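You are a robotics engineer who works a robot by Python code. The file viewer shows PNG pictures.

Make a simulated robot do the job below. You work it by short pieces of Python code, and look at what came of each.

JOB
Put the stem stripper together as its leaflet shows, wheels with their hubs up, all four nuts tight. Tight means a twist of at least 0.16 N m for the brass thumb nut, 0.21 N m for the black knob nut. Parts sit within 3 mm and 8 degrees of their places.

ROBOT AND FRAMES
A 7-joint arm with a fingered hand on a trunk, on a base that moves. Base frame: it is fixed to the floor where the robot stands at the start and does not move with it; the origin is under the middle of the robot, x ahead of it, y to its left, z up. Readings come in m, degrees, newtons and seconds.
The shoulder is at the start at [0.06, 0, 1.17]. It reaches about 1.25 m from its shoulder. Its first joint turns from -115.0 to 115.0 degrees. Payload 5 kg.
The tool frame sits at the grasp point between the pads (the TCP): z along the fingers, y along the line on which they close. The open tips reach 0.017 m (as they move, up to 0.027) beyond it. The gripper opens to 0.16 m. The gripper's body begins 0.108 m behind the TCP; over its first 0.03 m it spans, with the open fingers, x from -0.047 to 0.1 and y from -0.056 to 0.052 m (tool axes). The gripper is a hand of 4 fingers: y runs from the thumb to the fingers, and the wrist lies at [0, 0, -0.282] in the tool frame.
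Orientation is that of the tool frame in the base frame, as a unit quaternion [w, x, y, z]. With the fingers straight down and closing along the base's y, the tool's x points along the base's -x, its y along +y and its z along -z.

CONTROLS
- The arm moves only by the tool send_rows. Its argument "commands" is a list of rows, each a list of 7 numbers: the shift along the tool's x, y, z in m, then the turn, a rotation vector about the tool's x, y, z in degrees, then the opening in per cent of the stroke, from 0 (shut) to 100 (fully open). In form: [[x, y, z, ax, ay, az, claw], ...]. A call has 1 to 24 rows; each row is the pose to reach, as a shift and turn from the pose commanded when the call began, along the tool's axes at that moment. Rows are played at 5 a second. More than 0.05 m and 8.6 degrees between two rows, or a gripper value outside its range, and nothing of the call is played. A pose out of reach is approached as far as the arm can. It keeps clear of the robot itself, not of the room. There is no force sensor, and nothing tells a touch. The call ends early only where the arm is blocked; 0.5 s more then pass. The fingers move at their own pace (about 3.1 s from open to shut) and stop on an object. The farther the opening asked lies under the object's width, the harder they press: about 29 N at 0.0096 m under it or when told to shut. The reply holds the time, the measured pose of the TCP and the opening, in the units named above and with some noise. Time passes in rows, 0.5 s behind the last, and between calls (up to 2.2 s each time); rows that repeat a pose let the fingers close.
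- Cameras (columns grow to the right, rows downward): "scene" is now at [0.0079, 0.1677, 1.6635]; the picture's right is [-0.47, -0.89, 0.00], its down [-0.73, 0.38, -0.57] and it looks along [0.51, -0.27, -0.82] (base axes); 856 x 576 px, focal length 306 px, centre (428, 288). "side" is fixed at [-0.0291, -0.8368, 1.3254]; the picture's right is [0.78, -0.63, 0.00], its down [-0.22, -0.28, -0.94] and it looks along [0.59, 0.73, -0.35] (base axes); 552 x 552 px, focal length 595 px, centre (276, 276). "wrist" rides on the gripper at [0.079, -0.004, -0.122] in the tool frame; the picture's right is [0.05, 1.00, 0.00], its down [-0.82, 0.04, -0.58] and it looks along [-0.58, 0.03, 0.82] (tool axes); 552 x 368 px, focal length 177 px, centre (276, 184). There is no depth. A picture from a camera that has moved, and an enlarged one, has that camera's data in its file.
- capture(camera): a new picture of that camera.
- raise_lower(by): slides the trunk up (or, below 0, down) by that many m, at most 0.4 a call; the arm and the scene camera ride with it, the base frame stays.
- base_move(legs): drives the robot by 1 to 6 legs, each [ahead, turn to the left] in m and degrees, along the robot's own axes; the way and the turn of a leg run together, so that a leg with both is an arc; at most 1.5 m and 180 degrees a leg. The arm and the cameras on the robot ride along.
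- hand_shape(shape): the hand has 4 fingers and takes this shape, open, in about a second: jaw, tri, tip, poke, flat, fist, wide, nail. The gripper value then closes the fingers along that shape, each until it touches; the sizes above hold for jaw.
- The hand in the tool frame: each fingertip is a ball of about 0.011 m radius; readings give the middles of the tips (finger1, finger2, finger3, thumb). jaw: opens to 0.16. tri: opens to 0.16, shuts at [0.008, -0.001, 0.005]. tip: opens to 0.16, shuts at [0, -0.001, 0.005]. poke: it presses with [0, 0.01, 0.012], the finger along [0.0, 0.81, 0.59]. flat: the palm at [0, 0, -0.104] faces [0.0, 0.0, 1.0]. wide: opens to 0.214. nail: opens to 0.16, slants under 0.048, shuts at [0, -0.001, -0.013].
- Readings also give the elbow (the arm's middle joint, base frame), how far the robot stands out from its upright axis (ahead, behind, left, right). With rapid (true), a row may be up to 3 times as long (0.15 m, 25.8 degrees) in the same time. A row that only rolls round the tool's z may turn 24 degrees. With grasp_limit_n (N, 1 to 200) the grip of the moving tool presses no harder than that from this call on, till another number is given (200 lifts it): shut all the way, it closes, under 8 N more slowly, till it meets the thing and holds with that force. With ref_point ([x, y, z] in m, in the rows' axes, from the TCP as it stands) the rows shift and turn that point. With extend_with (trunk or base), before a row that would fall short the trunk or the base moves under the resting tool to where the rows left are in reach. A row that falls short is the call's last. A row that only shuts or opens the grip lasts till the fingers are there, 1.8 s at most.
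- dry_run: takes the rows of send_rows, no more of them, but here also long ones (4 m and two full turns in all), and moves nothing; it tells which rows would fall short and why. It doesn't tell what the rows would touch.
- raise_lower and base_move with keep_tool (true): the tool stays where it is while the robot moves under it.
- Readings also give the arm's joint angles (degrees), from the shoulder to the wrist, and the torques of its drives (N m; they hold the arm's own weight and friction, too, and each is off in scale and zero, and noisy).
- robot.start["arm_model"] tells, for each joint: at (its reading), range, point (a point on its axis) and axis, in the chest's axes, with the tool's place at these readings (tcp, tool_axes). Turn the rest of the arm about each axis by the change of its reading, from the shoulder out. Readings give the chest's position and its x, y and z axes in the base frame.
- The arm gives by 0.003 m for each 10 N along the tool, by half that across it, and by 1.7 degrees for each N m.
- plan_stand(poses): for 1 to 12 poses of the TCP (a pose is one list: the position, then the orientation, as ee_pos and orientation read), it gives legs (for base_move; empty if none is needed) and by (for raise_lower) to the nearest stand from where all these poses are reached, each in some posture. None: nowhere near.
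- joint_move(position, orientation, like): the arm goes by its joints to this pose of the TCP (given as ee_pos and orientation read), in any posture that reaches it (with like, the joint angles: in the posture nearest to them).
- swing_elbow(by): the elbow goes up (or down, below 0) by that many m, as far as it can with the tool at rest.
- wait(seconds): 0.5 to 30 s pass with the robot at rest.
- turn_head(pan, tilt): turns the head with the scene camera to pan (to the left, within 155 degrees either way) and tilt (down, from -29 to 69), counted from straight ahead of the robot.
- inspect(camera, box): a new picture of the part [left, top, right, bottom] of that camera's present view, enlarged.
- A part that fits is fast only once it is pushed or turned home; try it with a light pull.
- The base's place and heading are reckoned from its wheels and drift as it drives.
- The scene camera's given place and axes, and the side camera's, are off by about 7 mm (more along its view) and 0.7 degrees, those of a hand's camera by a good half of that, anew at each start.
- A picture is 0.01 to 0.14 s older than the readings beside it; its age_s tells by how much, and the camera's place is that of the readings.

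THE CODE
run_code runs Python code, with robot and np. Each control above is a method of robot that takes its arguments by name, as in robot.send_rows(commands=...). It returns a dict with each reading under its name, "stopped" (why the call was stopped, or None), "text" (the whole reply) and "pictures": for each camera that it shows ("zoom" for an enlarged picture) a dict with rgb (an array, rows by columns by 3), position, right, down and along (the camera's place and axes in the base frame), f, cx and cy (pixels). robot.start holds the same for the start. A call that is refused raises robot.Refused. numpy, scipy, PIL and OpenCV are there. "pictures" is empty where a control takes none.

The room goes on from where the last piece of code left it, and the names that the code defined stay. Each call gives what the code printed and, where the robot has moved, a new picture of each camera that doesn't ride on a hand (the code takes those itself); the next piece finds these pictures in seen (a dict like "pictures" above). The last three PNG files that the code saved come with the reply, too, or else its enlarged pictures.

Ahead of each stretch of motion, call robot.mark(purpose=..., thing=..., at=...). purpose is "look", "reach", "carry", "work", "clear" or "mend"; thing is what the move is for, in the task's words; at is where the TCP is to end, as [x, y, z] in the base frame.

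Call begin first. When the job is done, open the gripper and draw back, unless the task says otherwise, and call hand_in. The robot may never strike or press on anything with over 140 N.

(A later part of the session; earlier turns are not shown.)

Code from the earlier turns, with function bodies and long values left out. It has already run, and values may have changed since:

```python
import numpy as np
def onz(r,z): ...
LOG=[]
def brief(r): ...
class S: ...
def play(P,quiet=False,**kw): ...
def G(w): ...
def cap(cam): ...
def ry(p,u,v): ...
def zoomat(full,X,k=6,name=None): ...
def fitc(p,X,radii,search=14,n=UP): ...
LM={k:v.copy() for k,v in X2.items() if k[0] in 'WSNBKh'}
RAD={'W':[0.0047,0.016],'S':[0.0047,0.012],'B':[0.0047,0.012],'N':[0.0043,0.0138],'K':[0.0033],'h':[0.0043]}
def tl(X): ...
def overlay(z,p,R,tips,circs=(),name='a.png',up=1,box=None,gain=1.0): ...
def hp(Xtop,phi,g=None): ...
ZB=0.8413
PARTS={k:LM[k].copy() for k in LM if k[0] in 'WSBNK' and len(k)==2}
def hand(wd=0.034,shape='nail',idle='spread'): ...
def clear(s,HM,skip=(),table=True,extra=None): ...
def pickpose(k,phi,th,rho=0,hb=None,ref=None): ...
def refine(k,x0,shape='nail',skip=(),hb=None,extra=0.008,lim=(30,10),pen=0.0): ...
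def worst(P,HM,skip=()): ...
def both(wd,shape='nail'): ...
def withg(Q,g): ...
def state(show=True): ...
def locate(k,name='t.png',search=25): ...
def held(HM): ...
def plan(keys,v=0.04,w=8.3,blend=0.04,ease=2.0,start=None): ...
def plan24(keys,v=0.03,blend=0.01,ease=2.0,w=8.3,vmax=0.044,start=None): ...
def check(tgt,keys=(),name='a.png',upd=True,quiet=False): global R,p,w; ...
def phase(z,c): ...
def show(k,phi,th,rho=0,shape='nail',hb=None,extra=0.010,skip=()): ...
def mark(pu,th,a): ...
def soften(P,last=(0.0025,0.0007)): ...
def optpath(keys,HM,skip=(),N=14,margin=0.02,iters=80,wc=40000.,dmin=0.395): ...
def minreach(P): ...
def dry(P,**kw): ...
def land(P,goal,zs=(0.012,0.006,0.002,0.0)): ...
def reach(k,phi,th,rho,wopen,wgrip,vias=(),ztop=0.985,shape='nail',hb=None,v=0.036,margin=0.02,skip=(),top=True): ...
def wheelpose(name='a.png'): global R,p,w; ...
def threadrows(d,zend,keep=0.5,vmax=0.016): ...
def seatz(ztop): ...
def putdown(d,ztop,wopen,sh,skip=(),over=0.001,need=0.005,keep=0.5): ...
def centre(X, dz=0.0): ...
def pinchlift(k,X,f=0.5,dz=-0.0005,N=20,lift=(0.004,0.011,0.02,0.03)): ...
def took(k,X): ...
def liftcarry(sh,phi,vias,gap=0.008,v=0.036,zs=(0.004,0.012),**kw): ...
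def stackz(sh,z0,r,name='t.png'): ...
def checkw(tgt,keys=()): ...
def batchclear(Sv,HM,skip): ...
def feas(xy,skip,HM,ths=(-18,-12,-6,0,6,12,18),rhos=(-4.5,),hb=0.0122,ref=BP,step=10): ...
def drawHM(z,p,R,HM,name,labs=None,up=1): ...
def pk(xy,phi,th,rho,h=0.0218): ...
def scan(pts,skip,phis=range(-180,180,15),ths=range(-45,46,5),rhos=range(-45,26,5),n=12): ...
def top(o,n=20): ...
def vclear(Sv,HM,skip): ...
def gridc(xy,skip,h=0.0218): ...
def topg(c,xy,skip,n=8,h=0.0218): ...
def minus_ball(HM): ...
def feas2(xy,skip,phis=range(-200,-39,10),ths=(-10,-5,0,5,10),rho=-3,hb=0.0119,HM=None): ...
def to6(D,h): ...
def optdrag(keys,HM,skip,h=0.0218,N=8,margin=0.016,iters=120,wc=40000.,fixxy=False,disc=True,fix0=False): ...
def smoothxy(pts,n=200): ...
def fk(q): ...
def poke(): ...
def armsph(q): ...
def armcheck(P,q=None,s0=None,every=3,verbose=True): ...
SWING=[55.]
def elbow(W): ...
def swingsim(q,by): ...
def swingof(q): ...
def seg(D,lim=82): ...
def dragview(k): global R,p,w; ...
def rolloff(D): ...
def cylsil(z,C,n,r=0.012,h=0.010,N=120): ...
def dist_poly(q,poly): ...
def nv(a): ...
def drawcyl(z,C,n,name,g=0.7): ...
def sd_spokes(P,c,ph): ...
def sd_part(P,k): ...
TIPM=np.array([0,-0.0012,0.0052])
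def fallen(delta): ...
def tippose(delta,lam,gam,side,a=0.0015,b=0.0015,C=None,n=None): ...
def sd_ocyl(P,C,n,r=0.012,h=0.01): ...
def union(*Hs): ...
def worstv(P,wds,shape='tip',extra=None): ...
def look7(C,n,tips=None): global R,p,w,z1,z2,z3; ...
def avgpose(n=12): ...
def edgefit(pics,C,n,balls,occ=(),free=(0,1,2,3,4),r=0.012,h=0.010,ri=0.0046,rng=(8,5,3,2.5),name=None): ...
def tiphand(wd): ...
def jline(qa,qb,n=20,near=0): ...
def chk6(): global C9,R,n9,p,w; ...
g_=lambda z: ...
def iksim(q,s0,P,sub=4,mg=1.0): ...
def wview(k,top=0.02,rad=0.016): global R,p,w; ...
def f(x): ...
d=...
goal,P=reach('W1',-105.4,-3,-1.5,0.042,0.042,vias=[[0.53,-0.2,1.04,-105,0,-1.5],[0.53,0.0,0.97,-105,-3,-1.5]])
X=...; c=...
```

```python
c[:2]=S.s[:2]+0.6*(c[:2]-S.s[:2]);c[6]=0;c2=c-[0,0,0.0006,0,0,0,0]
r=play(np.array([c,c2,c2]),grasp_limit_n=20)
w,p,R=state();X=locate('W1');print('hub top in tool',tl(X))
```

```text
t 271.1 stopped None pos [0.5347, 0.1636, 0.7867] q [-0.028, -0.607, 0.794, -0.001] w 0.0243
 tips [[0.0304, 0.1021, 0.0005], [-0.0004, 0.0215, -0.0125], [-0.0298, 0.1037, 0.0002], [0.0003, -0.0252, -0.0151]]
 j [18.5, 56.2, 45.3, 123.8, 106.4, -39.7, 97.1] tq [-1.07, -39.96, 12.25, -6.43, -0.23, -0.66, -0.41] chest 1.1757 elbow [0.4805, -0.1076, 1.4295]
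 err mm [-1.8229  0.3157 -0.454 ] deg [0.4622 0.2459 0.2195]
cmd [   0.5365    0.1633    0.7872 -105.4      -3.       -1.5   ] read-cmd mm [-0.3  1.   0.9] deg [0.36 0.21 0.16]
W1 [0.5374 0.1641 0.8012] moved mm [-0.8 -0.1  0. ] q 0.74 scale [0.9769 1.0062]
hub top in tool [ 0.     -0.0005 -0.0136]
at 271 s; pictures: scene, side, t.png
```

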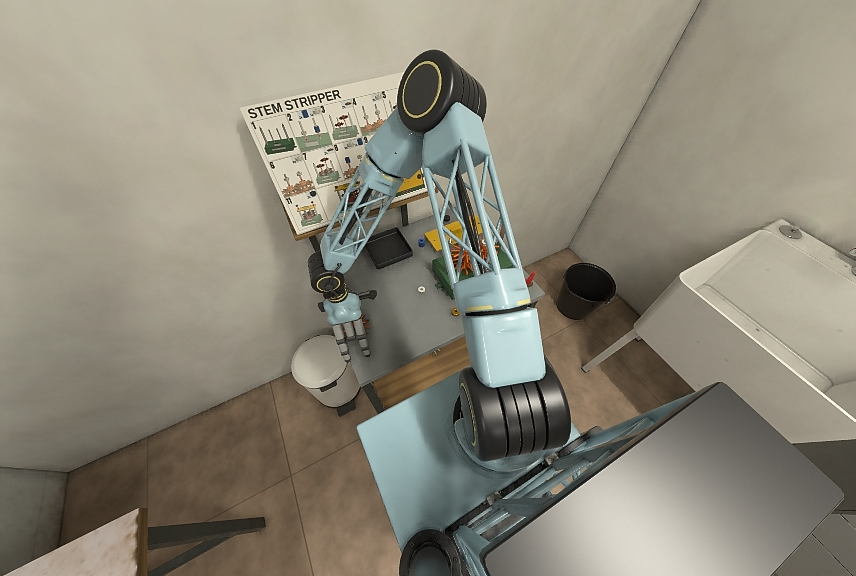

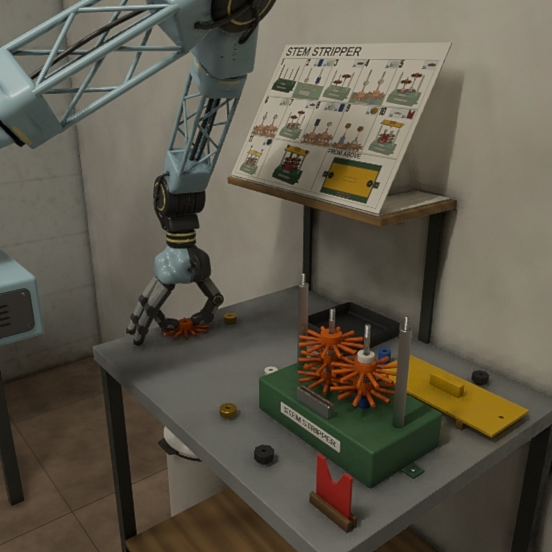

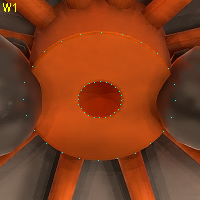

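```python
took('W1',X)
goal,P=liftcarry('shR',-105,[[0.54,0.04,0.95,-105,-3,-1.5],[0.54,-0.15,1.06,-105,-3,-1.5]],gap=0.009,v=0.04,zs=(0.0008,0.005,0.013));armcheck(P);print(len(P))
if len(P)<=24 and dry(P):
    mark('carry','wheel onto the right shaft',goal);r=play(P)
    d,n=checkw(LM['shR'],['poR','shL','K1','K2','hR','N2'])
```

```text
rows 16 worst [('poL', 21, 'part', 10.3), ('table', 21, 'f3', 0.0), ('poR', 32, 'part', 15.0), ('shR', 33, 'part', 15.0), ('N1', 36, 'thumb', 0.0)]
 arm: [('shelf', 93, 0), ('leaf', 99, 0), ('poR', 237, 22), ('poL', 259, 22)] end q [ 79.  46.  64. 113. 127. -59.  26.] elbow [ 0.17 -0.36  1.51] limit margin [32. 54. 76. 18. 32. 55. 75.] min|j6| 40 max step 5
23
23 rows; min reach 0.491 ; every row is in reach
t 276.2 stopped None pos [0.5506, -0.3315, 0.9875] q [-0.028, -0.609, 0.792, -0.005] w 0.0244
 tips [[0.0299, 0.0948, 0.0044], [0.0001, 0.0215, -0.0132], [-0.0296, 0.0953, 0.0033], [0.0003, -0.0252, -0.0151]]
 j [79.4, 46.2, 63.9, 113.3, 126.0, -58.3, 27.0] tq [-2.11, -37.72, 14.9, -11.47, 0.06, -0.33, -0.39] chest 1.1763 elbow [0.1671, -0.3588, 1.5101]
 err mm [ 1.1401 -1.9276 -0.2392] deg [-0.2542 -0.2363  0.1686]
cmd [   0.5495   -0.3296    0.9877 -105.       -2.7096   -1.798 ] read-cmd mm [1.9 1.3 2.2] deg [-0.07 -0.17  0.08]
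pose fix mm [-0.1  -0.82 -0.25] deg [-0.06 -0.03  0.02] res [ 0.1  0.1  0.3 -0.1 -0.6  0.   1.6  1.3 -1.1 -2.1] ['poR', 'shL', 'K1', 'K2', 'hR']
top [ 0.5513 -0.3296  1.0028] miss [0.1 0.1] in tool [ 0.0003 -0.0005 -0.0143] tilt [-0.2  0.9] sc [0.0042 0.0001] inl 0.98
bottom - target mm [ 0.49 -0.38 10.53]
spokes [17, 39] rms 0.12 shift [-0.2  -0.19 -0.43] tilt [0.07 0.48] phase 2.2 h 0.014431353765030401
wheel bottom - target [ 0.45 -0.49 10.53] arm err [ 0.87 -0.15  0.86]
at 276 s; pictures: scene, side, a.png
```

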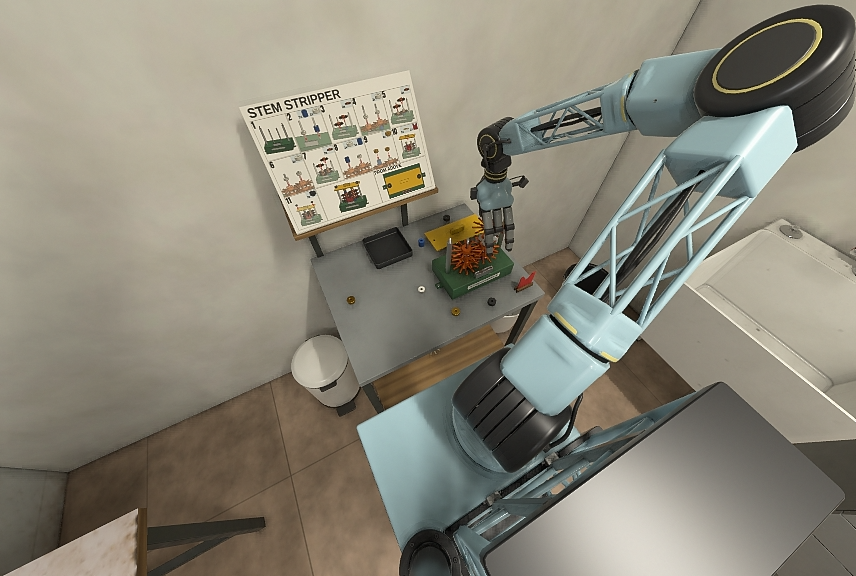

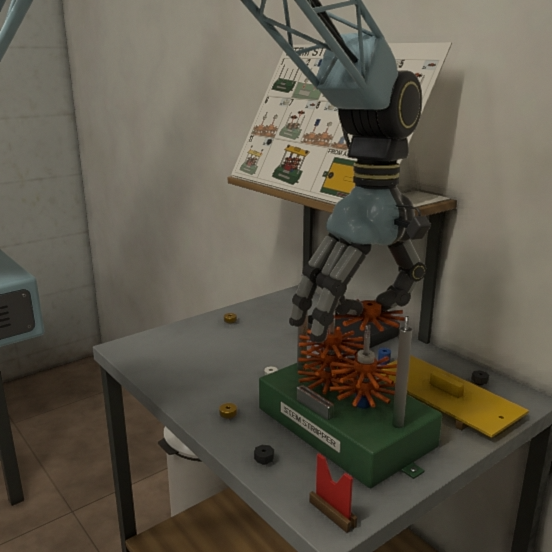

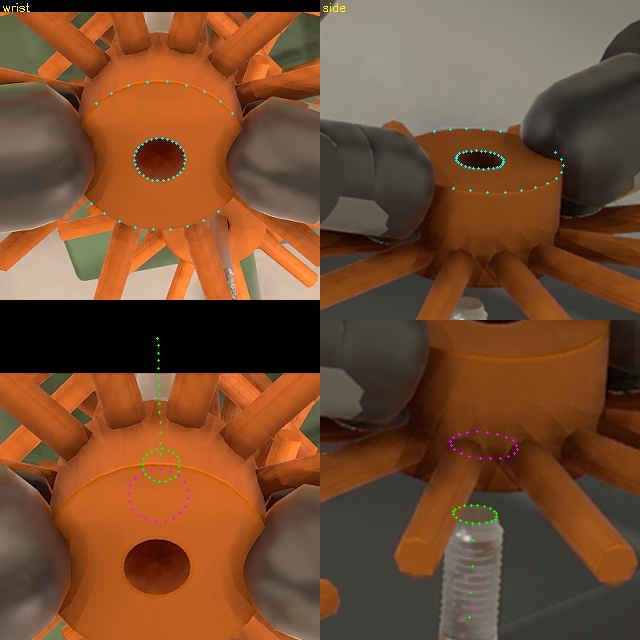

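```python
r=putdown(d,ZB+0.105,0.042,'shR')
stackz('shR',ZB+0.105,0.016)
SWING[0]=70
for shp,hb in(('tip',0.016),('tip',0.018),('nail',0.0215)):
    for lim in((32,10),(32,6),(32,3)): refine('B2',[75,-27,-3],shape=shp,hb=hb,lim=lim)
```

```text
lowest 0.875739191752282 [(np.float64(0.004523299322787807), 'poR', np.str_('cam')), (np.float64(0.005343953454011358), 'W6', np.str_('f3'))]
seat at 0.93206490934604 end 0.93306490934604
t 280.0 stopped None pos [0.5487, -0.3297, 0.933] q [-0.028, -0.609, 0.792, -0.005] w 0.0414
 tips [[0.0299, 0.1239, -0.0147], [0.0005, 0.0329, -0.0124], [-0.0296, 0.1189, -0.0089], [0.0002, -0.0339, -0.0137]]
 j [76.5, 49.5, 59.1, 114.3, 121.3, -54.2, 30.3] tq [-2.03, -39.56, 14.98, -10.0, 0.08, -0.37, -0.4] chest 1.1763 elbow [0.1857, -0.3737, 1.4831]
 err mm [-0.742  -0.538  -0.0649] deg [-0.2542 -0.2363  0.1686]
shR top above base 104.7 mm lateral 0.38 q 0.68 [0.9952]
B2 tip [ 74.3 -26.4  -9.9] [(8.2, 'plate', 'f2'), (8.2, 'spR', 'f1'), (18.2, 'wall', 'f1'), (21.2, 'shelf', 'wrist')]
B2 tip [ 72.5 -24.7  -6. ] [(7.2, 'spR', 'f1'), (7.3, 'plate', 'f2'), (15.1, 'wall', 'f1'), (16.5, 'shelf', 'wrist')]
B2 tip [ 71.5 -23.1  -2.9] [(6.1, 'plate', 'f2'), (6.2, 'spR', 'f1'), (12.9, 'wall', 'f1'), (13.0, 'shelf', 'wrist')]
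B2 tip [ 71.2 -23.7  -3.7] [(7.7, 'plate', 'f2'), (7.9, 'spR', 'f1'), (13.7, 'wall', 'f1'), (14.2, 'shelf', 'wrist')]
B2 tip [ 71.2 -23.7  -3.7] [(7.7, 'plate', 'f2'), (7.9, 'spR', 'f1'), (13.7, 'wall', 'f1'), (14.2, 'shelf', 'wrist')]
B2 tip [ 71.1 -23.7  -2.9] [(7.5, 'plate', 'f2'), (7.5, 'spR', 'f1'), (13.2, 'wall', 'f1'), (15.1, 'shelf', 'wrist')]
B2 nail [ 71.8 -26.1 -10.1] [(5.3, 'plate', 'f2'), (6.0, 'spR', 'f1'), (13.3, 'shelf', 'wrist'), (13.9, 'wall', 'f1')]
B2 nail [ 70.9 -24.4  -6. ] [(3.6, 'plate', 'f2'), (3.9, 'spR', 'f1'), (9.6, 'shelf', 'wrist'), (11.5, 'wall', 'f1')]
B2 nail [ 70.5 -25.   -2.8] [(2.4, 'spR', 'f1'), (2.4, 'plate', 'f2'), (7.2, 'table', 'f3'), (10.2, 'wall', 'f1')]
at 280 s; pictures: scene, side, t.png
```

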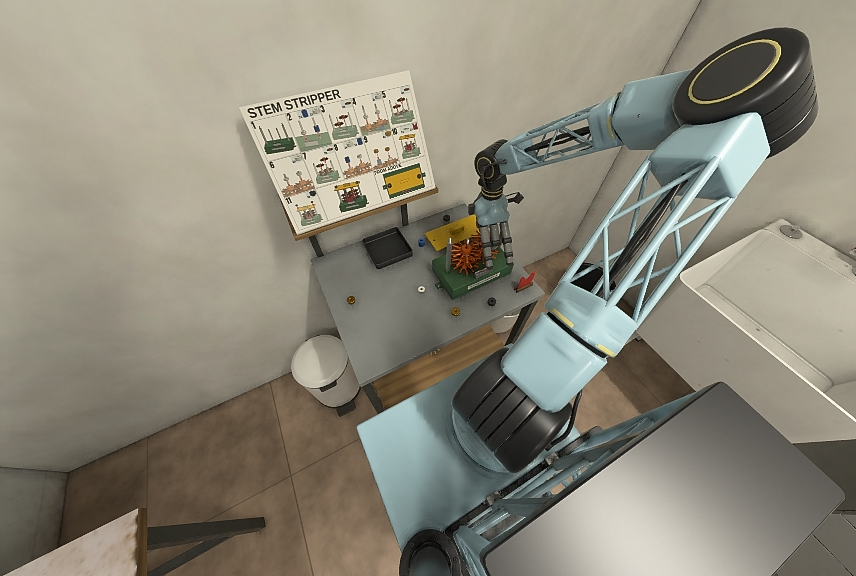

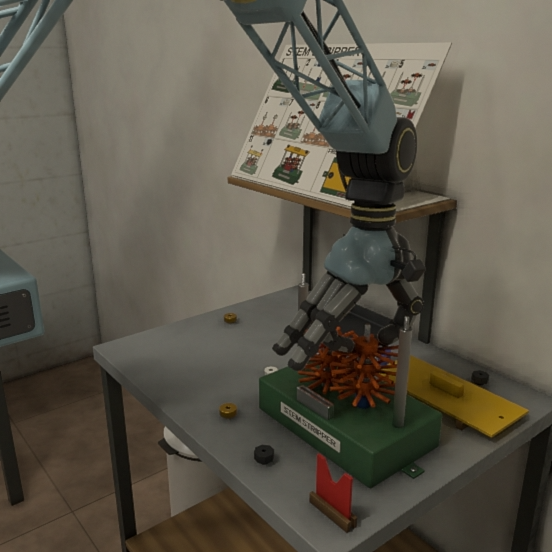

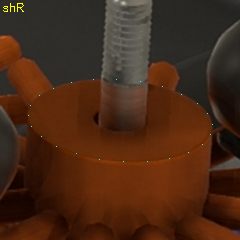

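```python
S.ep=np.zeros(3);S.eR=np.eye(3);CH=np.array(S.r['chest position'])
gB=pickpose('B2',71.5,-24.5,-4.5,0.0175,TIPM);HBt=tiphand(0.033)
print([(round(float(c[0])*1000,1),c[1],str(c[2])) for c in clear(gB,hand(0.033,'tip'),skip=('B2',))[:5]])
t0_=np.r_[S.s[:2]+[0.012,0],1.025,S.s[3]+12,S.s[4:]]
L1=plan(withg(np.array([S.s+[0,0,0.04,0,0,0],t0_]),G(0.046)),v=0.03,blend=0.03,ease=1.3);worst(L1,both(0.044));q1=armcheck(L1)[-1]
print('open hand',[(round(float(c[0])*1000,1),c[1],str(c[2])) for c in clear(t0_,both(0.16,'tip'))[:3]])
HU=union(hand(0.033,'tip'),hand(0.033,'tip'))
Q=optpath([t0_,[0.62,-0.33,1.06,-50,-5,-2],[0.70,-0.31,1.0,10,-12,0],[0.745,-0.235,0.90,60,-23,-4],gB+[0,-0.003,0.04,0,0,0]],HU,margin=0.025,N=14,iters=200)
P=plan24(withg(np.vstack([Q,gB+[0,0,0.022,0,0,0]]),G(0.033)),v=0.036,blend=0.012,ease=1.6,start=np.r_[t0_,G(0.033)]);P=land(P,gB)
wds=np.maximum(0.16-np.maximum(np.arange(len(P))-0.5,0)*0.0103,0.033);worstv(P[:-3],wds[:-3]);qq=armcheck(P,q1,t0_);print(P[::3].round(3),len(P))
```

```text
[(7.4, 'plate', 'f2'), (8.3, 'spR', 'f1'), (14.4, 'wall', 'f1'), (16.7, 'shelf', 'wrist'), (23.5, 'table', 'f3')]
rows 5 worst [('W1', 8, 'thumb', 0.0), ('shR', 17, 'f2', 0.7), ('S6', 24, 'thumb', 0.0), ('W6', 30, 'f2', 0.0), ('poR', 48, 'thumb', 1.0)]
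 arm: [('leaf', 189, 0), ('shelf', 190, 0), ('poR', 198, 0), ('poL', 221, 0)] end q [ 81.  46.  68. 111. 127. -62.  15.] elbow [ 0.16 -0.36  1.51] limit margin [ 31.  64.  79.  33.  37.  53. 142.] min|j6| 55 max step 6
open hand [(79.0, 'shR', 'f2'), (79.8, 'W1', 'f2'), (84.5, 'poR', 'f1')]
rows 24 [('poR', -1.3, 'f2', 5), ('B2', 4.0, 'thumb', 23), ('spR', 8.3, 'f1', 22), ('plate', 13.7, 'f2', 23), ('shelf', 13.8, 'wrist', 21), ('wall', 14.4, 'f1', 22)]
 arm: [('shelf', 35, 26), ('poR', 41, 26), ('leaf', 46, 22), ('shR', 72, 26)] end q [  69.   90.   76.   95.  106.  -57. -142.] elbow [ 0.28 -0.45  1.17] limit margin [31. 64. 69. 36. 38. 47. 30.] min|j6| 52 max step 9
[[  0.565  -0.33    1.025 -90.497  -2.849  -1.996  20.625]
 [  0.594  -0.34    1.02  -67.599  -4.171  -3.756  20.625]
 [  0.624  -0.347   1.011 -43.809  -5.866  -5.245  20.625]
 [  0.654  -0.345   0.986 -20.189  -8.671  -5.538  20.625]
 [  0.681  -0.328   0.94    2.911 -13.028  -4.311  20.625]
 [  0.707  -0.3     0.89   25.83  -17.737  -2.993  20.625]
 [  0.733  -0.255   0.858  49.292 -21.829  -3.12   20.625]
 [  0.757  -0.197   0.836  71.486 -24.499  -4.499  20.625]
 [  0.757  -0.196   0.809  71.5   -24.5    -4.5    20.625]] 27
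at 280 s; pictures: none, as the robot has not moved
```

```python
t1_=np.array([0.695,-0.335,0.975,-22,-9,-4.])
Q=optpath([S.s+[0,0,0.045,0,0,0],[0.60,-0.335,1.03,-75,-5,-2],t1_],both(0.044),margin=0.025,N=9,iters=150)
L1=plan(withg(Q,G(0.046)),v=0.034,blend=0.02,ease=1.5);worst(L1,both(0.044));q1=armcheck(L1)[-1]
print('open hand',[(round(float(c[0])*1000,1),c[1],str(c[2])) for c in clear(t1_,both(0.16,'tip'))[:3]])
Q=optpath([t1_,[0.725,-0.285,0.925,25,-17,-4],[0.75,-0.22,0.875,62,-23,-4],gB+[0,-0.003,0.04,0,0,0]],HU,margin=0.028,N=10,iters=200)
P=plan24(withg(np.vstack([Q,gB+[0,0,0.022,0,0,0]]),G(0.033)),v=0.03,blend=0.012,ease=1.8,w=7.5,start=np.r_[t1_,G(0.033)]);P=land(P,gB)
wds=np.maximum(0.16-np.maximum(np.arange(len(P))-0.5,0)*0.0103,0.033);worstv(P[:-3],wds[:-3]);qq=armcheck(P,q1,t1_);print(P[::3].round(3),len(P))
```

```text
rows 13 worst [('W1', 9, 'thumb', 0.0), ('shR', 18, 'f2', 0.3), ('poR', 24, 'f1', 5.3), ('shelf', 25, 'thumb', 9.0), ('S6', 26, 'thumb', 0.0)]
 arm: [('leaf', 110, 9), ('shelf', 157, 12), ('poR', 199, 0), ('wall', 201, 8)] end q [ 72.  61.  71. 101. 107. -64. -44.] elbow [ 0.24 -0.41  1.41] limit margin [ 33.  65.  76.  33.  38.  41. 128.] min|j6| 55 max step 7
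open hand [(25.2, 'shelf', 'thumb'), (42.0, 'leaf', 'thumb'), (56.2, 'poR', 'f3')]
rows 16 [('B2', 4.0, 'thumb', 15), ('spR', 8.3, 'f1', 14), ('plate', 13.7, 'f2', 15), ('shelf', 14.2, 'wrist', 13), ('wall', 14.4, 'f1', 13), ('leaf', 39.7, 'palm', 4)]
 arm: [('shelf', 35, 17), ('poR', 40, 18), ('leaf', 46, 14), ('shR', 71, 18)] end q [  69.   90.   77.   95.  105.  -57. -142.] elbow [ 0.28 -0.45  1.17] limit margin [35. 65. 68. 43. 57. 52. 30.] min|j6| 52 max step 9
[[  0.696  -0.334   0.971 -20.008  -9.467  -3.79   20.625]
 [  0.707  -0.321   0.932   0.045 -14.129  -1.789  20.625]
 [  0.719  -0.302   0.892  21.542 -18.788  -0.479  20.625]
 [  0.733  -0.267   0.862  43.808 -22.631  -1.079  20.625]
 [  0.752  -0.212   0.846  67.03  -24.596  -3.734  20.625]
 [  0.757  -0.196   0.815  71.5   -24.5    -4.5    20.625]
 [  0.757  -0.196   0.803  71.5   -24.5    -4.5    20.625]] 19
at 280 s; pictures: none, as the robot has not moved
```

```python
mark('reach','blue spacer',gB)
r=play(L1)
r=robot.hand_shape(shape='tip');LOG.append(r);S.r=r;S.g=100;brief(r)
r=play(P[:-4],grasp_limit_n=20)
w,p,R=state();X=locate('B2');PARTS['B2']=X
if abs(r['grip_width']-0.033)<0.003:
    gB=pickpose('B2',71.5,-24.5,-4.5,0.0175,TIPM);r=play(land(P[-5:-4],gB)[1:])
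    w,p,R=state();X=locate('B2');m=p+R@TIPM;print('tips middle - axis mm',((m-X)*1000).round(1))
    z=zoomat(cap('side'),X,k=8);overlay(z,p,R,r['fingertips'],circs=[(X,0.012)],name='a.png',gain=1.5)
```

```text
t 283.3 stopped None pos [0.695, -0.3342, 0.9737] q [0.05, 0.977, -0.194, 0.07] w 0.0474
 tips [[0.0299, 0.1249, -0.0154], [-0.0004, 0.0331, -0.0119], [-0.0302, 0.1241, -0.0151], [0.0001, -0.0346, -0.0143]]
 j [71.6, 60.7, 70.7, 101.3, 107.3, -63.9, -44.3] tq [-1.92, -45.73, 18.54, -9.8, -0.25, -0.04, -0.4] chest 1.1763 elbow [0.2379, -0.4029, 1.4076]
 err mm [ 0.   0.8 -1.3] deg [-0.0849  0.0461 -0.1549]
t 284.2 stopped None pos [0.6948, -0.3345, 0.974] q [0.05, 0.977, -0.195, 0.071] w 0.1593
 tips [[0.0299, 0.1249, -0.0154], [0.0002, 0.0905, 0.0063], [-0.0302, 0.1241, -0.0151], [0.0002, -0.0886, 0.0042]]
 j [71.6, 60.7, 70.7, 101.3, 107.3, -63.9, -44.2] tq [-1.96, -44.53, 19.04, -9.93, -0.29, -0.1, -0.39] chest 1.1763 elbow [0.2372, -0.4077, 1.4083]
t 287.7 stopped None pos [0.7563, -0.1967, 0.8251] q [-0.089, 0.798, 0.564, 0.194] w 0.0334
 tips [[0.0298, 0.1239, -0.0136], [0.0009, 0.0265, 0.006], [-0.0301, 0.1215, -0.0131], [0.0006, -0.029, 0.0037]]
 j [69.7, 88.8, 77.9, 95.3, 106.3, -58.1, -141.3] tq [-2.16, -46.58, 22.4, -2.1, 0.51, 0.62, -0.43] chest 1.1776 elbow [0.2728, -0.4524, 1.1779]
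 err mm [-0.6775 -1.1344 -0.3029] deg [-0.3845 -0.1854 -0.0968]
cmd [  0.757   -0.1956   0.8254  71.5    -24.5     -4.5   ] read-cmd mm [-0.6 -2.1  0.8] deg [-0.42 -0.19 -0.11]
B2 [ 0.7573 -0.1936  0.8062] moved mm [ 0.3 -0.3  0. ] q 0.78 scale [0.9612 0.9925]
t 288.9 stopped None pos [0.7584, -0.1968, 0.8032] q [-0.09, 0.798, 0.564, 0.194] w 0.0334
 tips [[0.0304, 0.1228, -0.0129], [0.0009, 0.0265, 0.006], [-0.0301, 0.1215, -0.0131], [0.0006, -0.029, 0.0037]]
 j [69.4, 90.1, 76.6, 94.7, 105.3, -57.0, -141.6] tq [-2.04, -47.32, 22.74, -2.06, 0.48, 0.64, -0.46] chest 1.1776 elbow [0.275, -0.4528, 1.1648]
 err mm [ 1.0918 -0.8873 -0.2029] deg [-0.2932 -0.1208 -0.0745]
cmd [  0.7573  -0.1959   0.8034  71.5    -24.5     -4.5   ] read-cmd mm [-0.2 -0.2  0.5] deg [-0.19 -0.12 -0.18]
B2 [ 0.7572 -0.1935  0.8062] moved mm [-0.1  0.1  0. ] q 0.80 scale [0.9768 0.9962]
tips middle - axis mm [-0.  -0.2 -7.3]
at 289 s; pictures: scene, side, t.png, a.png
```

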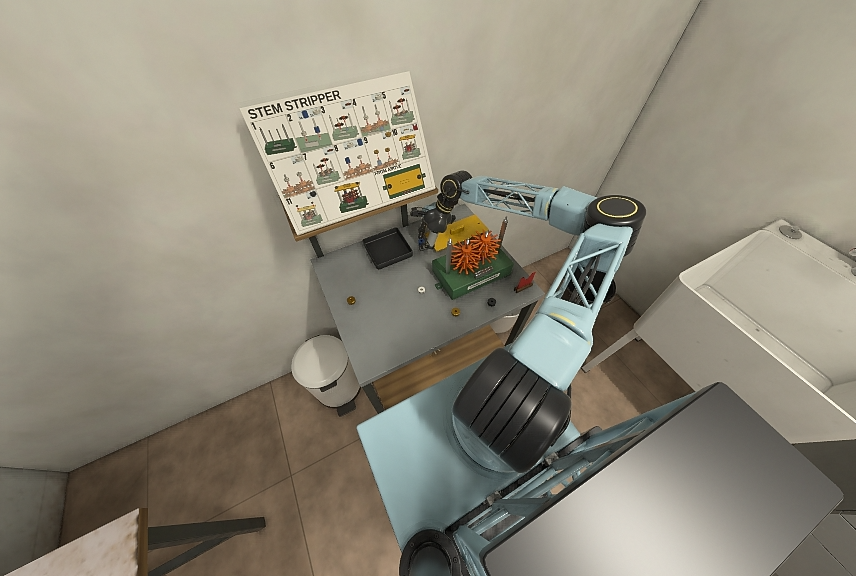

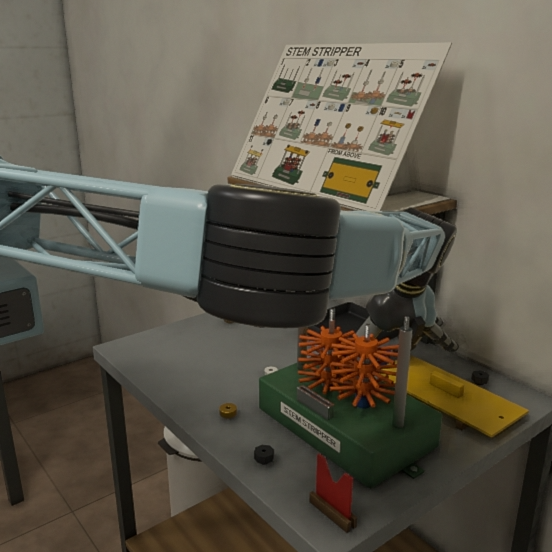

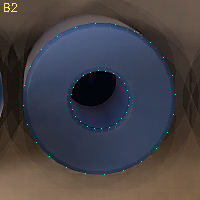

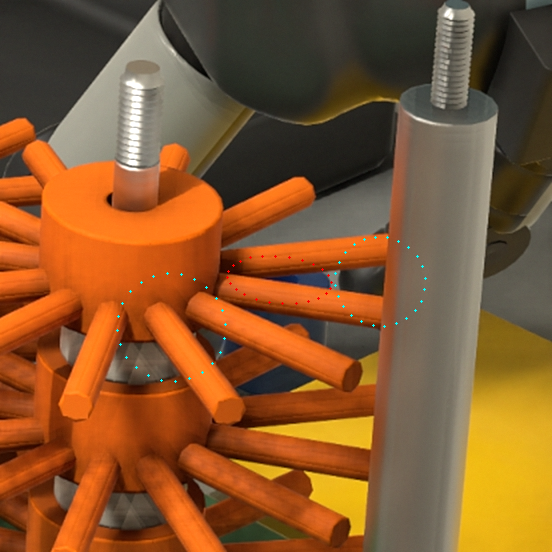

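```python
c=np.r_[S.s,0];r=play(np.array([c,c,c]),grasp_limit_n=8)
w,p,R=state();X=locate('B2');print('top in tool',tl(X));took('B2',X)
CH=np.array(S.r['chest position']);HMh=held(tiphand(0.02))
for phi in(70,80,90):
    g=hp(LM['shL']+[0,0,0.031],phi)[:6]
    print(phi,g[3:].round(1),[[(round(float(c[0])*1000,1),c[1],str(c[2])) for c in clear(g-[0,0,dz,0,0,0],tiphand(wd),skip=('shL','W6'))[:2]] for dz,wd in((0,0.02),(0.046,0.034))])
```

```text
t 290.9 stopped None pos [0.7584, -0.1969, 0.8033] q [-0.09, 0.798, 0.564, 0.194] w 0.0191
 tips [[0.0305, 0.1067, -0.0009], [0.0003, 0.018, 0.006], [-0.0298, 0.1026, 0.0014], [0.0003, -0.0231, 0.0032]]
 j [69.4, 90.1, 76.6, 94.7, 105.2, -57.0, -141.6] tq [-2.02, -47.49, 22.78, -1.87, 0.58, 0.59, -0.44] chest 1.1776 elbow [0.275, -0.4528, 1.1648]
 err mm [ 1.0918 -0.9873 -0.1029] deg [-0.2932 -0.1208 -0.0745]
cmd [  0.7573  -0.1959   0.8034  71.5    -24.5     -4.5   ] read-cmd mm [-0.3 -0.3  0.6] deg [-0.21 -0.13 -0.18]
B2 [ 0.7572 -0.1936  0.8062] moved mm [-0.  -0.1  0. ] q 0.75 scale [0.9626 0.9983]
top in tool [ 0.0031 -0.0006 -0.0013]
70 [ 70.  -24.3  -4.7] [[(42.7, 'poL', 'thumb'), (51.7, 'W1', 'f1')], [(11.9, 'W1', 'f2'), (28.7, 'S2', 'thumb')]]
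80 [ 80.  -24.3  -4.7] [[(37.4, 'shelf', 'f1'), (46.4, 'poL', 'thumb')], [(15.7, 'W1', 'f2'), (28.7, 'S2', 'thumb')]]
90 [ 90.  -24.3  -4.7] [[(25.0, 'shelf', 'f1'), (44.7, 'leaf', 'f1')], [(17.5, 'W1', 'thumb'), (28.7, 'S2', 'thumb')]]
at 291 s; pictures: scene, side, t.png
```

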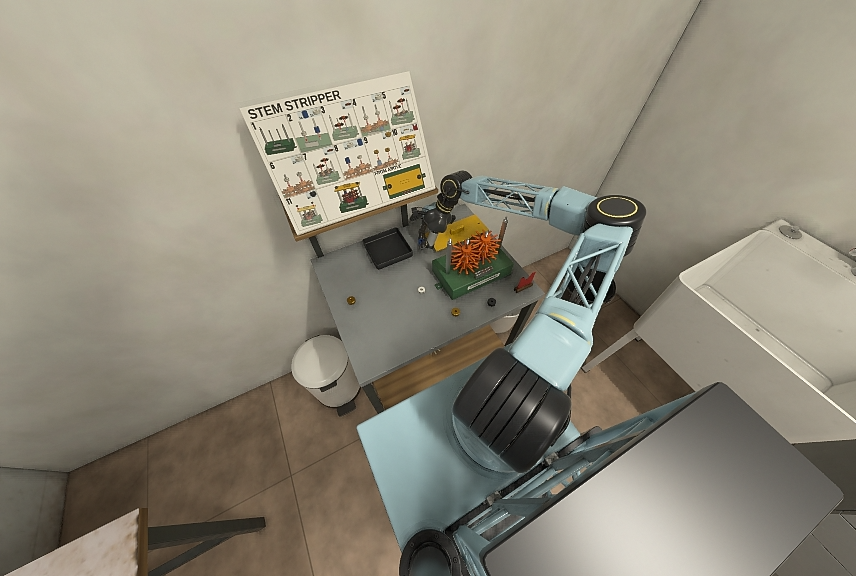

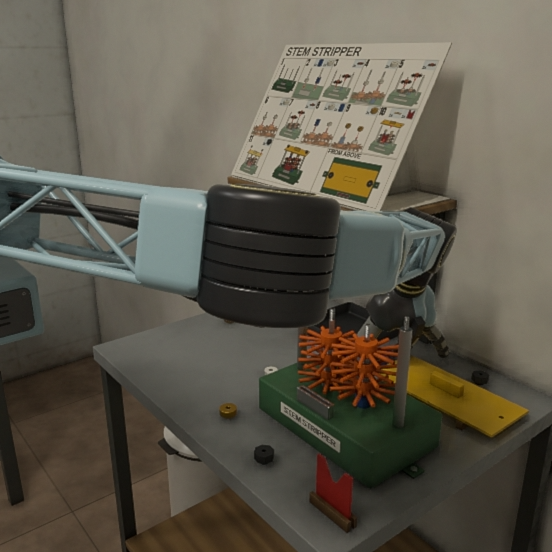

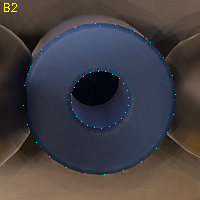

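```python
SWING[0]=70;goal=hp(LM['shL']+[0,0,0.032],73)[:6];pre=goal+[0.004,0,0.02,0,0,0]
L=np.array([np.r_[S.s+[0,0,z,0,0,0],0] for z in(0.002,0.008)])
Q=optpath([S.s+[-0.003,-0.002,0.028,0,0,0],[0.70,-0.25,0.87,70,-24,-4],[0.645,-0.28,0.97,70,-24,-4],pre],HMh,margin=0.024,N=12,iters=200)
P=np.vstack([L,soften(plan24(withg(np.vstack([Q,goal]),0),v=0.032,blend=0.012,ease=2.0,start=L[-1]))]);worst(P[2:-3],HMh);qq=armcheck(P);print(P[::2].round(3));dry(P)
```

```text
rows 12 worst [('spR', 9, 'f1', 0.0), ('shL', 12, 'part', 11.0), ('wall', 15, 'f1', 0.0), ('table', 16, 'part', 0.0), ('plate', 16, 'f2', 0.0)]
 arm: [('shelf', 36, 0), ('poR', 42, 0), ('leaf', 48, 1), ('shR', 73, 0)] end q [  96.   78.   92.  118.  118.  -68. -144.] elbow [ 0.05 -0.49  1.28] limit margin [16. 62. 54. 29. 42. 44. 14.] min|j6| 57 max step 7
[[  0.757  -0.196   0.805  71.5   -24.5    -4.5     0.   ]
 [  0.756  -0.197   0.819  71.5   -24.5    -4.5     0.   ]
 [  0.734  -0.224   0.857  72.399 -31.883  -1.756   0.   ]
 [  0.704  -0.262   0.893  73.104 -36.245   0.309   0.   ]
 [  0.666  -0.267   0.943  73.111 -33.801  -0.347   0.   ]
 [  0.621  -0.265   0.988  73.064 -29.985  -2.009   0.   ]
 [  0.568  -0.261   1.02   73.009 -25.402  -4.182   0.   ]
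 [  0.551  -0.26    1.004  73.    -24.339  -4.71    0.   ]
 [  0.551  -0.26    1.002  73.    -24.339  -4.71    0.   ]]
17 rows; min reach 0.573 ; every row is in reach
at 291 s; pictures: scene, side
```

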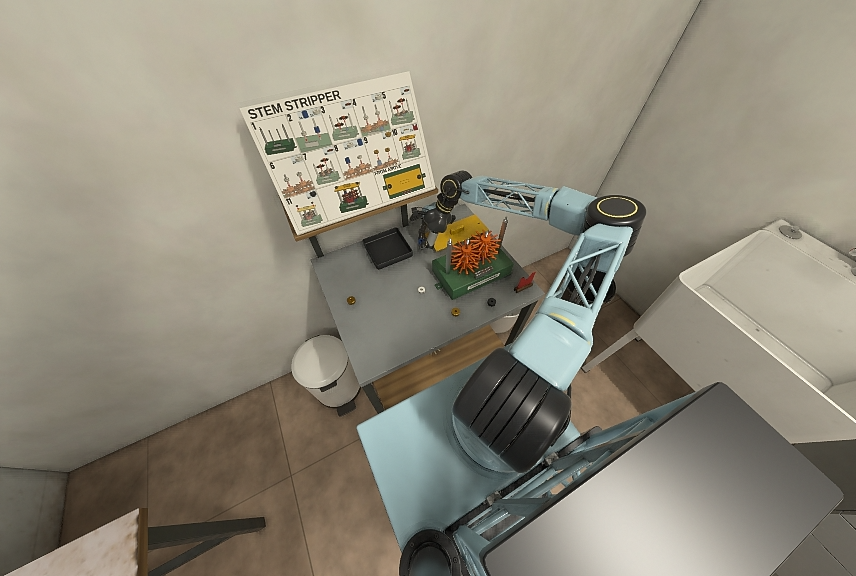

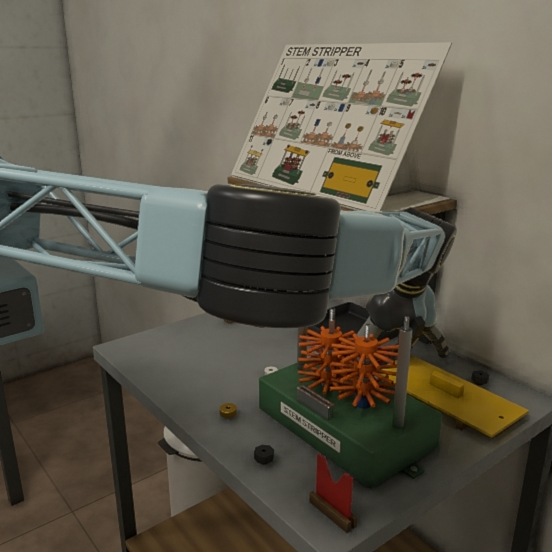

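```python
mark('carry','blue spacer onto the left shaft',goal);r=play(P)
d,n=check(LM['shL'],['poL','shR','poR','N1','hL','N2'])
```

```text
t 294.6 stopped None pos [0.5502, -0.2599, 1.0005] q [-0.093, 0.789, 0.575, 0.194] w 0.0191
 tips [[0.0303, 0.0955, 0.0041], [0.0003, 0.018, 0.006], [-0.0297, 0.0957, 0.0048], [0.0003, -0.0231, 0.0032]]
 j [96.3, 79.1, 92.3, 117.7, 117.7, -68.4, -144.6] tq [-2.12, -39.64, 21.69, -5.55, 0.8, 0.46, -0.47] chest 1.1776 elbow [0.0456, -0.4926, 1.2735]
 err mm [-0.7777 -0.2675 -1.3734] deg [ 0.0445 -0.1106  0.1665]
cmd [  0.551   -0.2596   1.0019  73.     -24.3387  -4.7103] read-cmd mm [-1.1 -1.   0.2] deg [-0.06 -0.12  0.1 ]
pose fix mm [-0.48  0.14  0.02] deg [ 0.01 -0.05 -0.07] res [-0.3  0.4 -0.5 -0.5  2.2  0.6 -0.1 -0.5] ['poL', 'shR', 'hL', 'N2']
top [ 0.5499 -0.2576  1.0048] miss [0. 0.] in tool [ 0.0033 -0.0006 -0.0017] tilt [-1.  -1.4] sc [-0.0023  0.0043] inl 0.90
bottom - target mm [-0.44 -0.76  7.52]
at 295 s; pictures: scene, side, a.png
```

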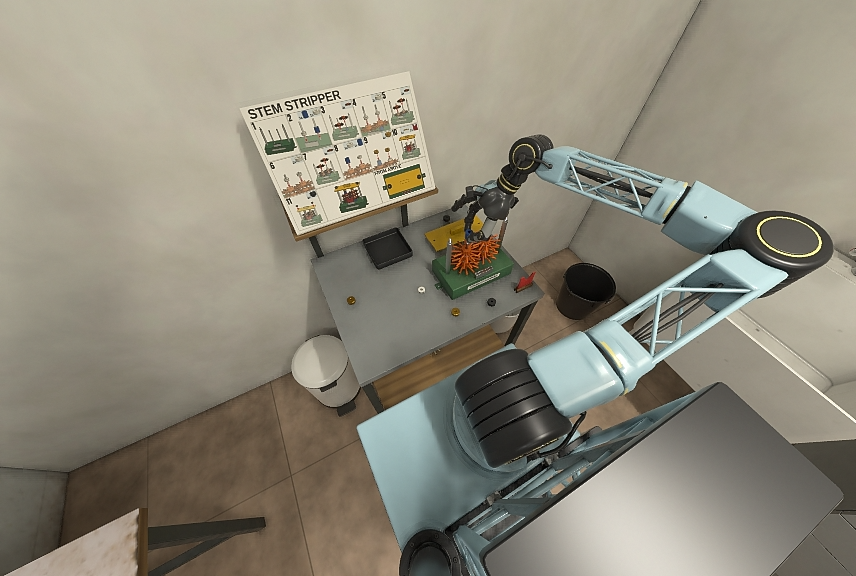

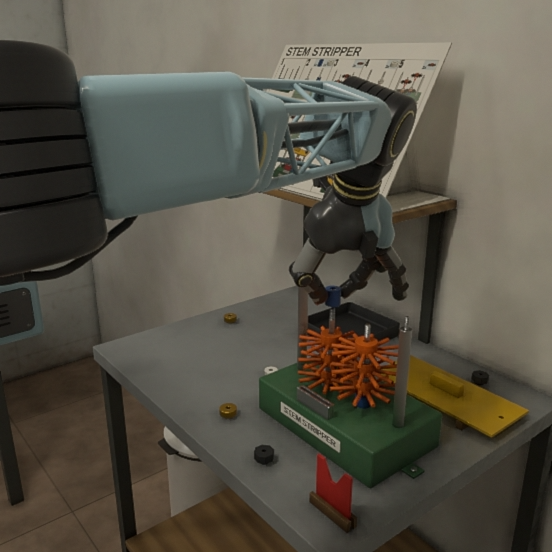

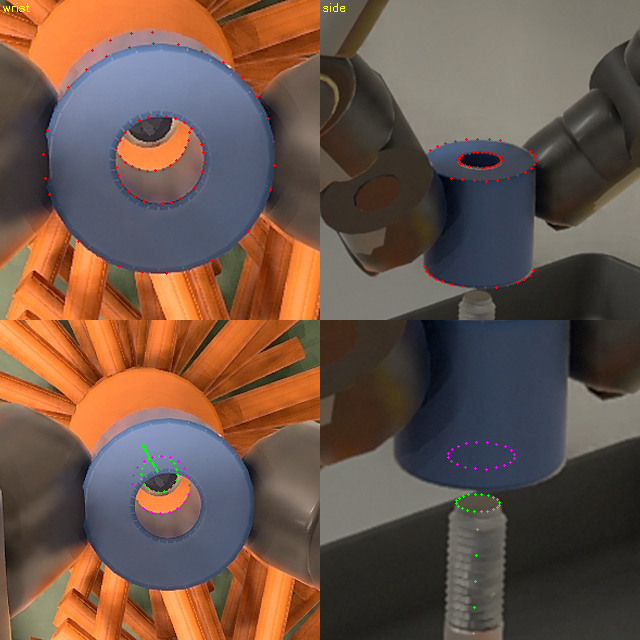

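```python
ze=seatz(ZB+0.115)+0.001;P=threadrows(d,ze,0.7);print([(round(float(c[0])*1000,1),c[1],str(c[2])) for c in clear(P[-1,:6],tiphand(0.034),skip=('shL',))[:3]])
o_=P[-1].copy();o_[6]=G(0.034);r=play(np.vstack([P,o_]));PARTS['B2']=np.r_[LM['shL'][:2],ZB+0.115];S.ep=np.zeros(3);S.eR=np.eye(3)
stackz('shL',ZB+0.115,0.012)
z=zoomat(cap('scene'),PARTS['S5'],k=12);f=fitc(z,PARTS['S5'],RAD['S'],30);print(onz(ry(z,*f['uv']),0.7911),f['q'])
SWING[0]=75
for a in[(90,5,-4),(85,3,-4),(80,3,-4),(75,3,-4),(100,5,-4),(-90,-3,-4),(-110,0,-4)]: show('S5',*a)
```

```text
[(9.0, 'W6', 'thumb'), (13.2, 'W1', 'f2'), (28.4, 'S2', 'thumb')]
t 298.0 stopped None pos [0.5508, -0.2583, 0.9537] q [-0.093, 0.789, 0.575, 0.194] w 0.0326
 tips [[0.03, 0.124, -0.0135], [-0.0001, 0.0277, 0.007], [-0.0305, 0.1246, -0.0136], [0.0003, -0.0294, 0.0046]]
 j [95.8, 81.5, 88.2, 118.4, 113.6, -65.7, -144.5] tq [-1.99, -39.72, 21.53, -4.26, 0.64, 0.55, -0.46] chest 1.1776 elbow [0.0522, -0.4932, 1.2524]
 err mm [-0.306   0.6851 -0.7224] deg [ 0.0445 -0.1106  0.1665]
shL top above base 115.0 mm lateral 0.03 q 0.72 [0.9923]
[ 0.563  -0.0942  0.7911] 0.9930555555555556
S5 90 5 -4 spread [(10.9, 'table', 'f1'), (22.1, 'tray', 'f1'), (35.7, 'poL', 'palm'), (36.7, 'base', 'f3')]
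S5 90 5 -4 relaxed [(-5.8, 'table', 'f1'), (35.4, 'base', 'f3'), (35.7, 'poL', 'palm'), (38.7, 'tabL', 'thumb')]
S5 85 3 -4 spread [(11.9, 'table', 'f1'), (20.0, 'tray', 'f1'), (28.4, 'base', 'f3'), (32.2, 'poL', 'palm')]
S5 85 3 -4 relaxed [(-4.8, 'table', 'f1'), (27.6, 'base', 'f3'), (32.2, 'poL', 'palm'), (41.2, 'tabL', 'thumb')]
S5 80 3 -4 spread [(11.9, 'table', 'f1'), (18.8, 'tray', 'f1'), (22.5, 'base', 'f3'), (32.2, 'poL', 'palm')]
S5 80 3 -4 relaxed [(-4.8, 'table', 'f1'), (21.4, 'base', 'f3'), (32.2, 'poL', 'palm'), (42.4, 'tabL', 'f2')]
S5 75 3 -4 spread [(11.9, 'table', 'f1'), (17.1, 'base', 'f3'), (18.5, 'tray', 'f1'), (32.8, 'poL', 'palm')]
S5 75 3 -4 relaxed [(-4.8, 'table', 'f1'), (13.8, 'base', 'f3'), (32.8, 'poL', 'palm'), (40.0, 'tabL', 'f2')]
S5 100 5 -4 spread [(10.9, 'table', 'f1'), (19.0, 'tray', 'f3'), (33.7, 'tabL', 'thumb'), (33.8, 'poL', 'palm')]
S5 100 5 -4 relaxed [(-5.8, 'table', 'f1'), (33.7, 'tabL', 'thumb'), (33.8, 'poL', 'palm'), (42.3, 'tray', 'f3')]
S5 -90 -3 -4 spread [(-6.3, 'poL', 'cam'), (7.0, 'N2', 'f1'), (11.9, 'table', 'f3'), (12.1, 'W6', 'cam')]
S5 -90 -3 -4 relaxed [(-6.3, 'poL', 'cam'), (-4.8, 'table', 'f3'), (12.1, 'W6', 'cam'), (18.3, 'N2', 'f1')]
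S5 -110 0 -4 spread [(-14.2, 'poL', 'cam'), (5.7, 'W6', 'cam'), (13.5, 'table', 'f1'), (18.6, 'W3', 'cam')]
S5 -110 0 -4 relaxed [(-14.2, 'poL', 'cam'), (-3.2, 'table', 'f1'), (5.7, 'W6', 'cam'), (18.6, 'W3', 'cam')]
at 298 s; pictures: scene, side, t.png
```

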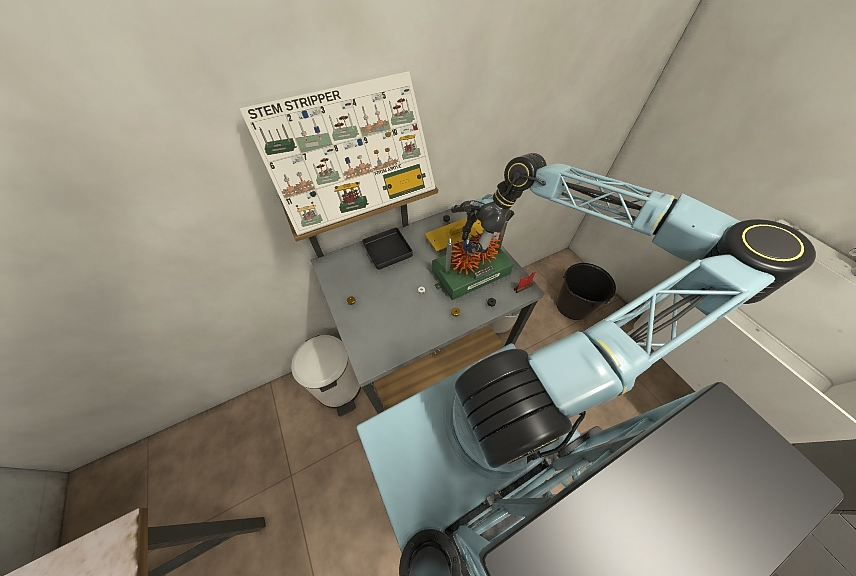

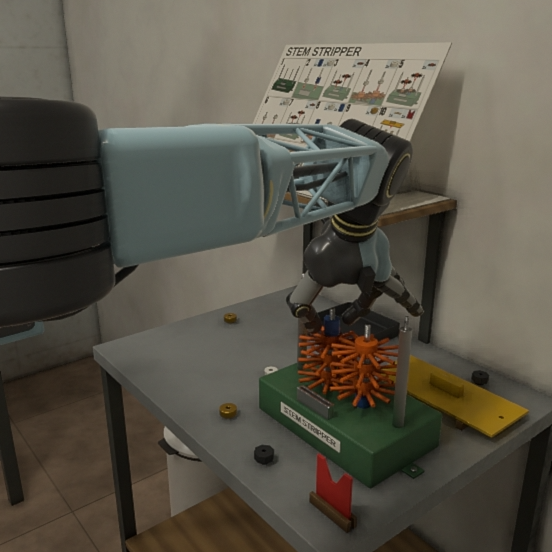

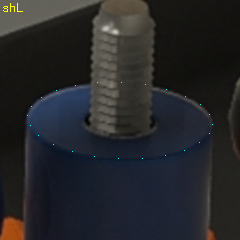

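```python
CH=np.array(S.r['chest position']);gS=pickpose('S5',82,0,-3.5);t1_=gS+[0,0.004,0.135,0,0,0]
Q=optpath([S.s+[0,-0.003,0.045,0,0,0],[0.545,-0.20,1.06,76,-12,-4],[0.555,-0.11,1.0,80,0,-4],t1_],both(0.034,'tip'),margin=0.025,N=10,iters=200)
L1=plan(withg(Q,G(0.04)),v=0.034,blend=0.02,ease=1.5);worst(L1,both(0.04,'tip'));q1=armcheck(L1)[-1]
print('open hand',[(round(float(c[0])*1000,1),c[1],str(c[2])) for c in clear(t1_,both(0.16,'tip'))[:3]])
n=13;P=np.array([np.r_[t1_+(gS+[0,0,0.03,0,0,0]-t1_)*(np.sin(u*np.pi/2)*0.5+0.5*u),G(0.034)] for u in np.linspace(0,1,n+1)[1:]])
wds=np.maximum(0.16-np.maximum(np.arange(len(P))-0.5,0)*0.0103,0.034);worstv(P,wds);qq=armcheck(land(P,gS),q1,t1_);dry(L1)
```

```text
rows 11 worst [('B2', 7, 'thumb', 0.0), ('shL', 15, 'thumb', 0.0), ('W6', 20, 'thumb', 0.0), ('W1', 21, 'f2', 0.0), ('poL', 22, 'f2', 4.7)]
 arm: [('shelf', 151, 10), ('leaf', 153, 10), ('poL', 167, 10), ('poR', 183, 0)] end q [  69.   67.   78.  129.   99.  -65. -116.] elbow [ 0.27 -0.41  1.37] limit margin [15. 74. 50. 16. 47. 47. 27.] min|j6| 64 max step 5
open hand [(49.5, 'poL', 'palm'), (73.0, 'shelf', 'palm'), (80.0, 'leaf', 'palm')]
rows 13 [('S5', 10.6, 'thumb', 12), ('poL', 25.8, 'palm', 12), ('tray', 25.9, 'f1', 12), ('base', 32.2, 'f3', 12), ('shelf', 73.3, 'palm', 0), ('W6', 81.9, 'f3', 3.5)]
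 arm: [('poL', 51, 16), ('shelf', 105, 16), ('leaf', 111, 14), ('shL', 116, 16)] end q [  64.   76.   65.  127.   83.  -60. -110.] elbow [ 0.31 -0.42  1.28] limit margin [44. 79. 70. 18. 67. 50. 57.] min|j6| 60 max step 2
11 rows; min reach 0.477 ; every row is in reach
at 298 s; pictures: scene, side
```

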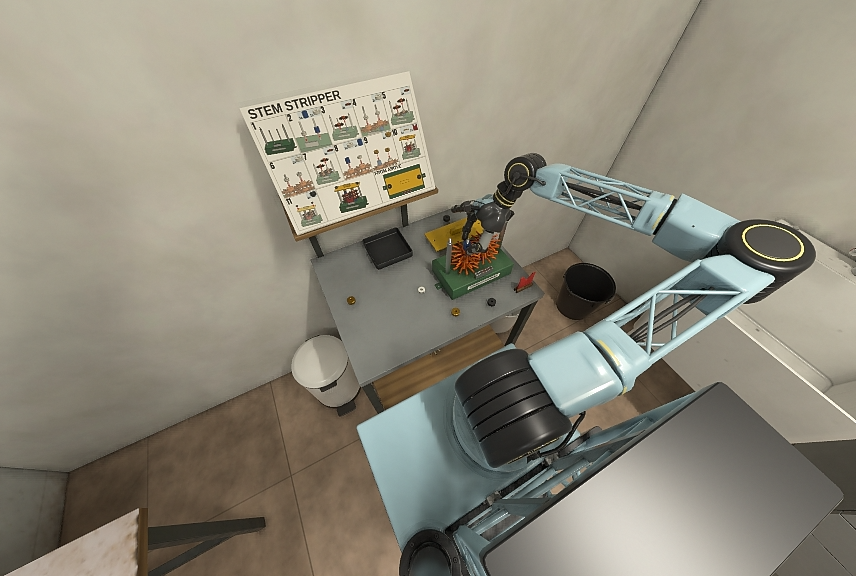

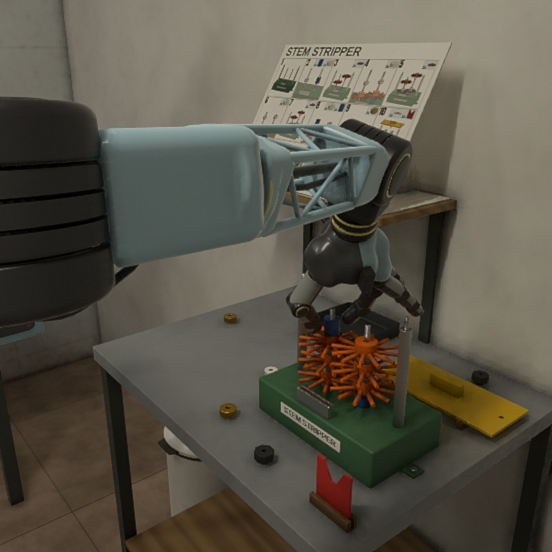

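```python
mark('reach','white spacer',gS)
r=play(L1)
r=robot.hand_shape(shape='nail');LOG.append(r);S.r=r;S.g=100
P=land(P,gS,zs=(0.023,0.014,0.007,0.002,0));r=play(P,grasp_limit_n=20)
w,p,R=state();X=locate('S5');c=centre(X);print('top in tool',tl(X))
```

```text
t 300.7 stopped None pos [0.5647, -0.091, 0.9133] q [0.022, 0.754, 0.656, 0.021] w 0.0372
 tips [[0.03, 0.124, -0.0135], [0.0, 0.031, 0.0073], [-0.0302, 0.1243, -0.0143], [0.0003, -0.0325, 0.0046]]
 j [68.5, 65.7, 77.8, 128.7, 99.2, -64.2, -115.7] tq [-1.86, -37.4, 18.47, -6.09, -0.19, 0.02, -0.37] chest 1.1763 elbow [0.2666, -0.4107, 1.3746]
 err mm [-0.3042 -0.4863 -1.5979] deg [ 0.1616 -0.0049  0.0532]
t 305.6 stopped None pos [0.5655, -0.0951, 0.7817] q [0.023, 0.755, 0.655, 0.022] w 0.0346
 tips [[0.03, 0.124, -0.0135], [0.0004, 0.0271, -0.0105], [-0.0298, 0.124, -0.0133], [0.0005, -0.0296, -0.0143]]
 j [63.9, 75.2, 64.7, 126.7, 83.4, -59.6, -110.0] tq [-2.2, -38.36, 17.07, -2.54, -0.33, 0.08, -0.36] chest 1.1765 elbow [0.3094, -0.4213, 1.2858]
 err mm [ 0.4958 -0.5863  1.8021] deg [ 0.1552 -0.1668 -0.1081]
cmd [ 0.565  -0.0945  0.7799 82.      0.     -3.5   ] read-cmd mm [-1.5  0.6  1.2] deg [ 0.16 -0.18 -0.05]
S5 [ 0.5624 -0.0931  0.7911] moved mm [-0.6  1.1  0. ] q 0.84 scale [0.9679 0.9964]
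shift mm [0.13 0.82 0.  ]
top in tool [ 0.0008 -0.0013 -0.0107]
at 306 s; pictures: scene, side, t.png
```

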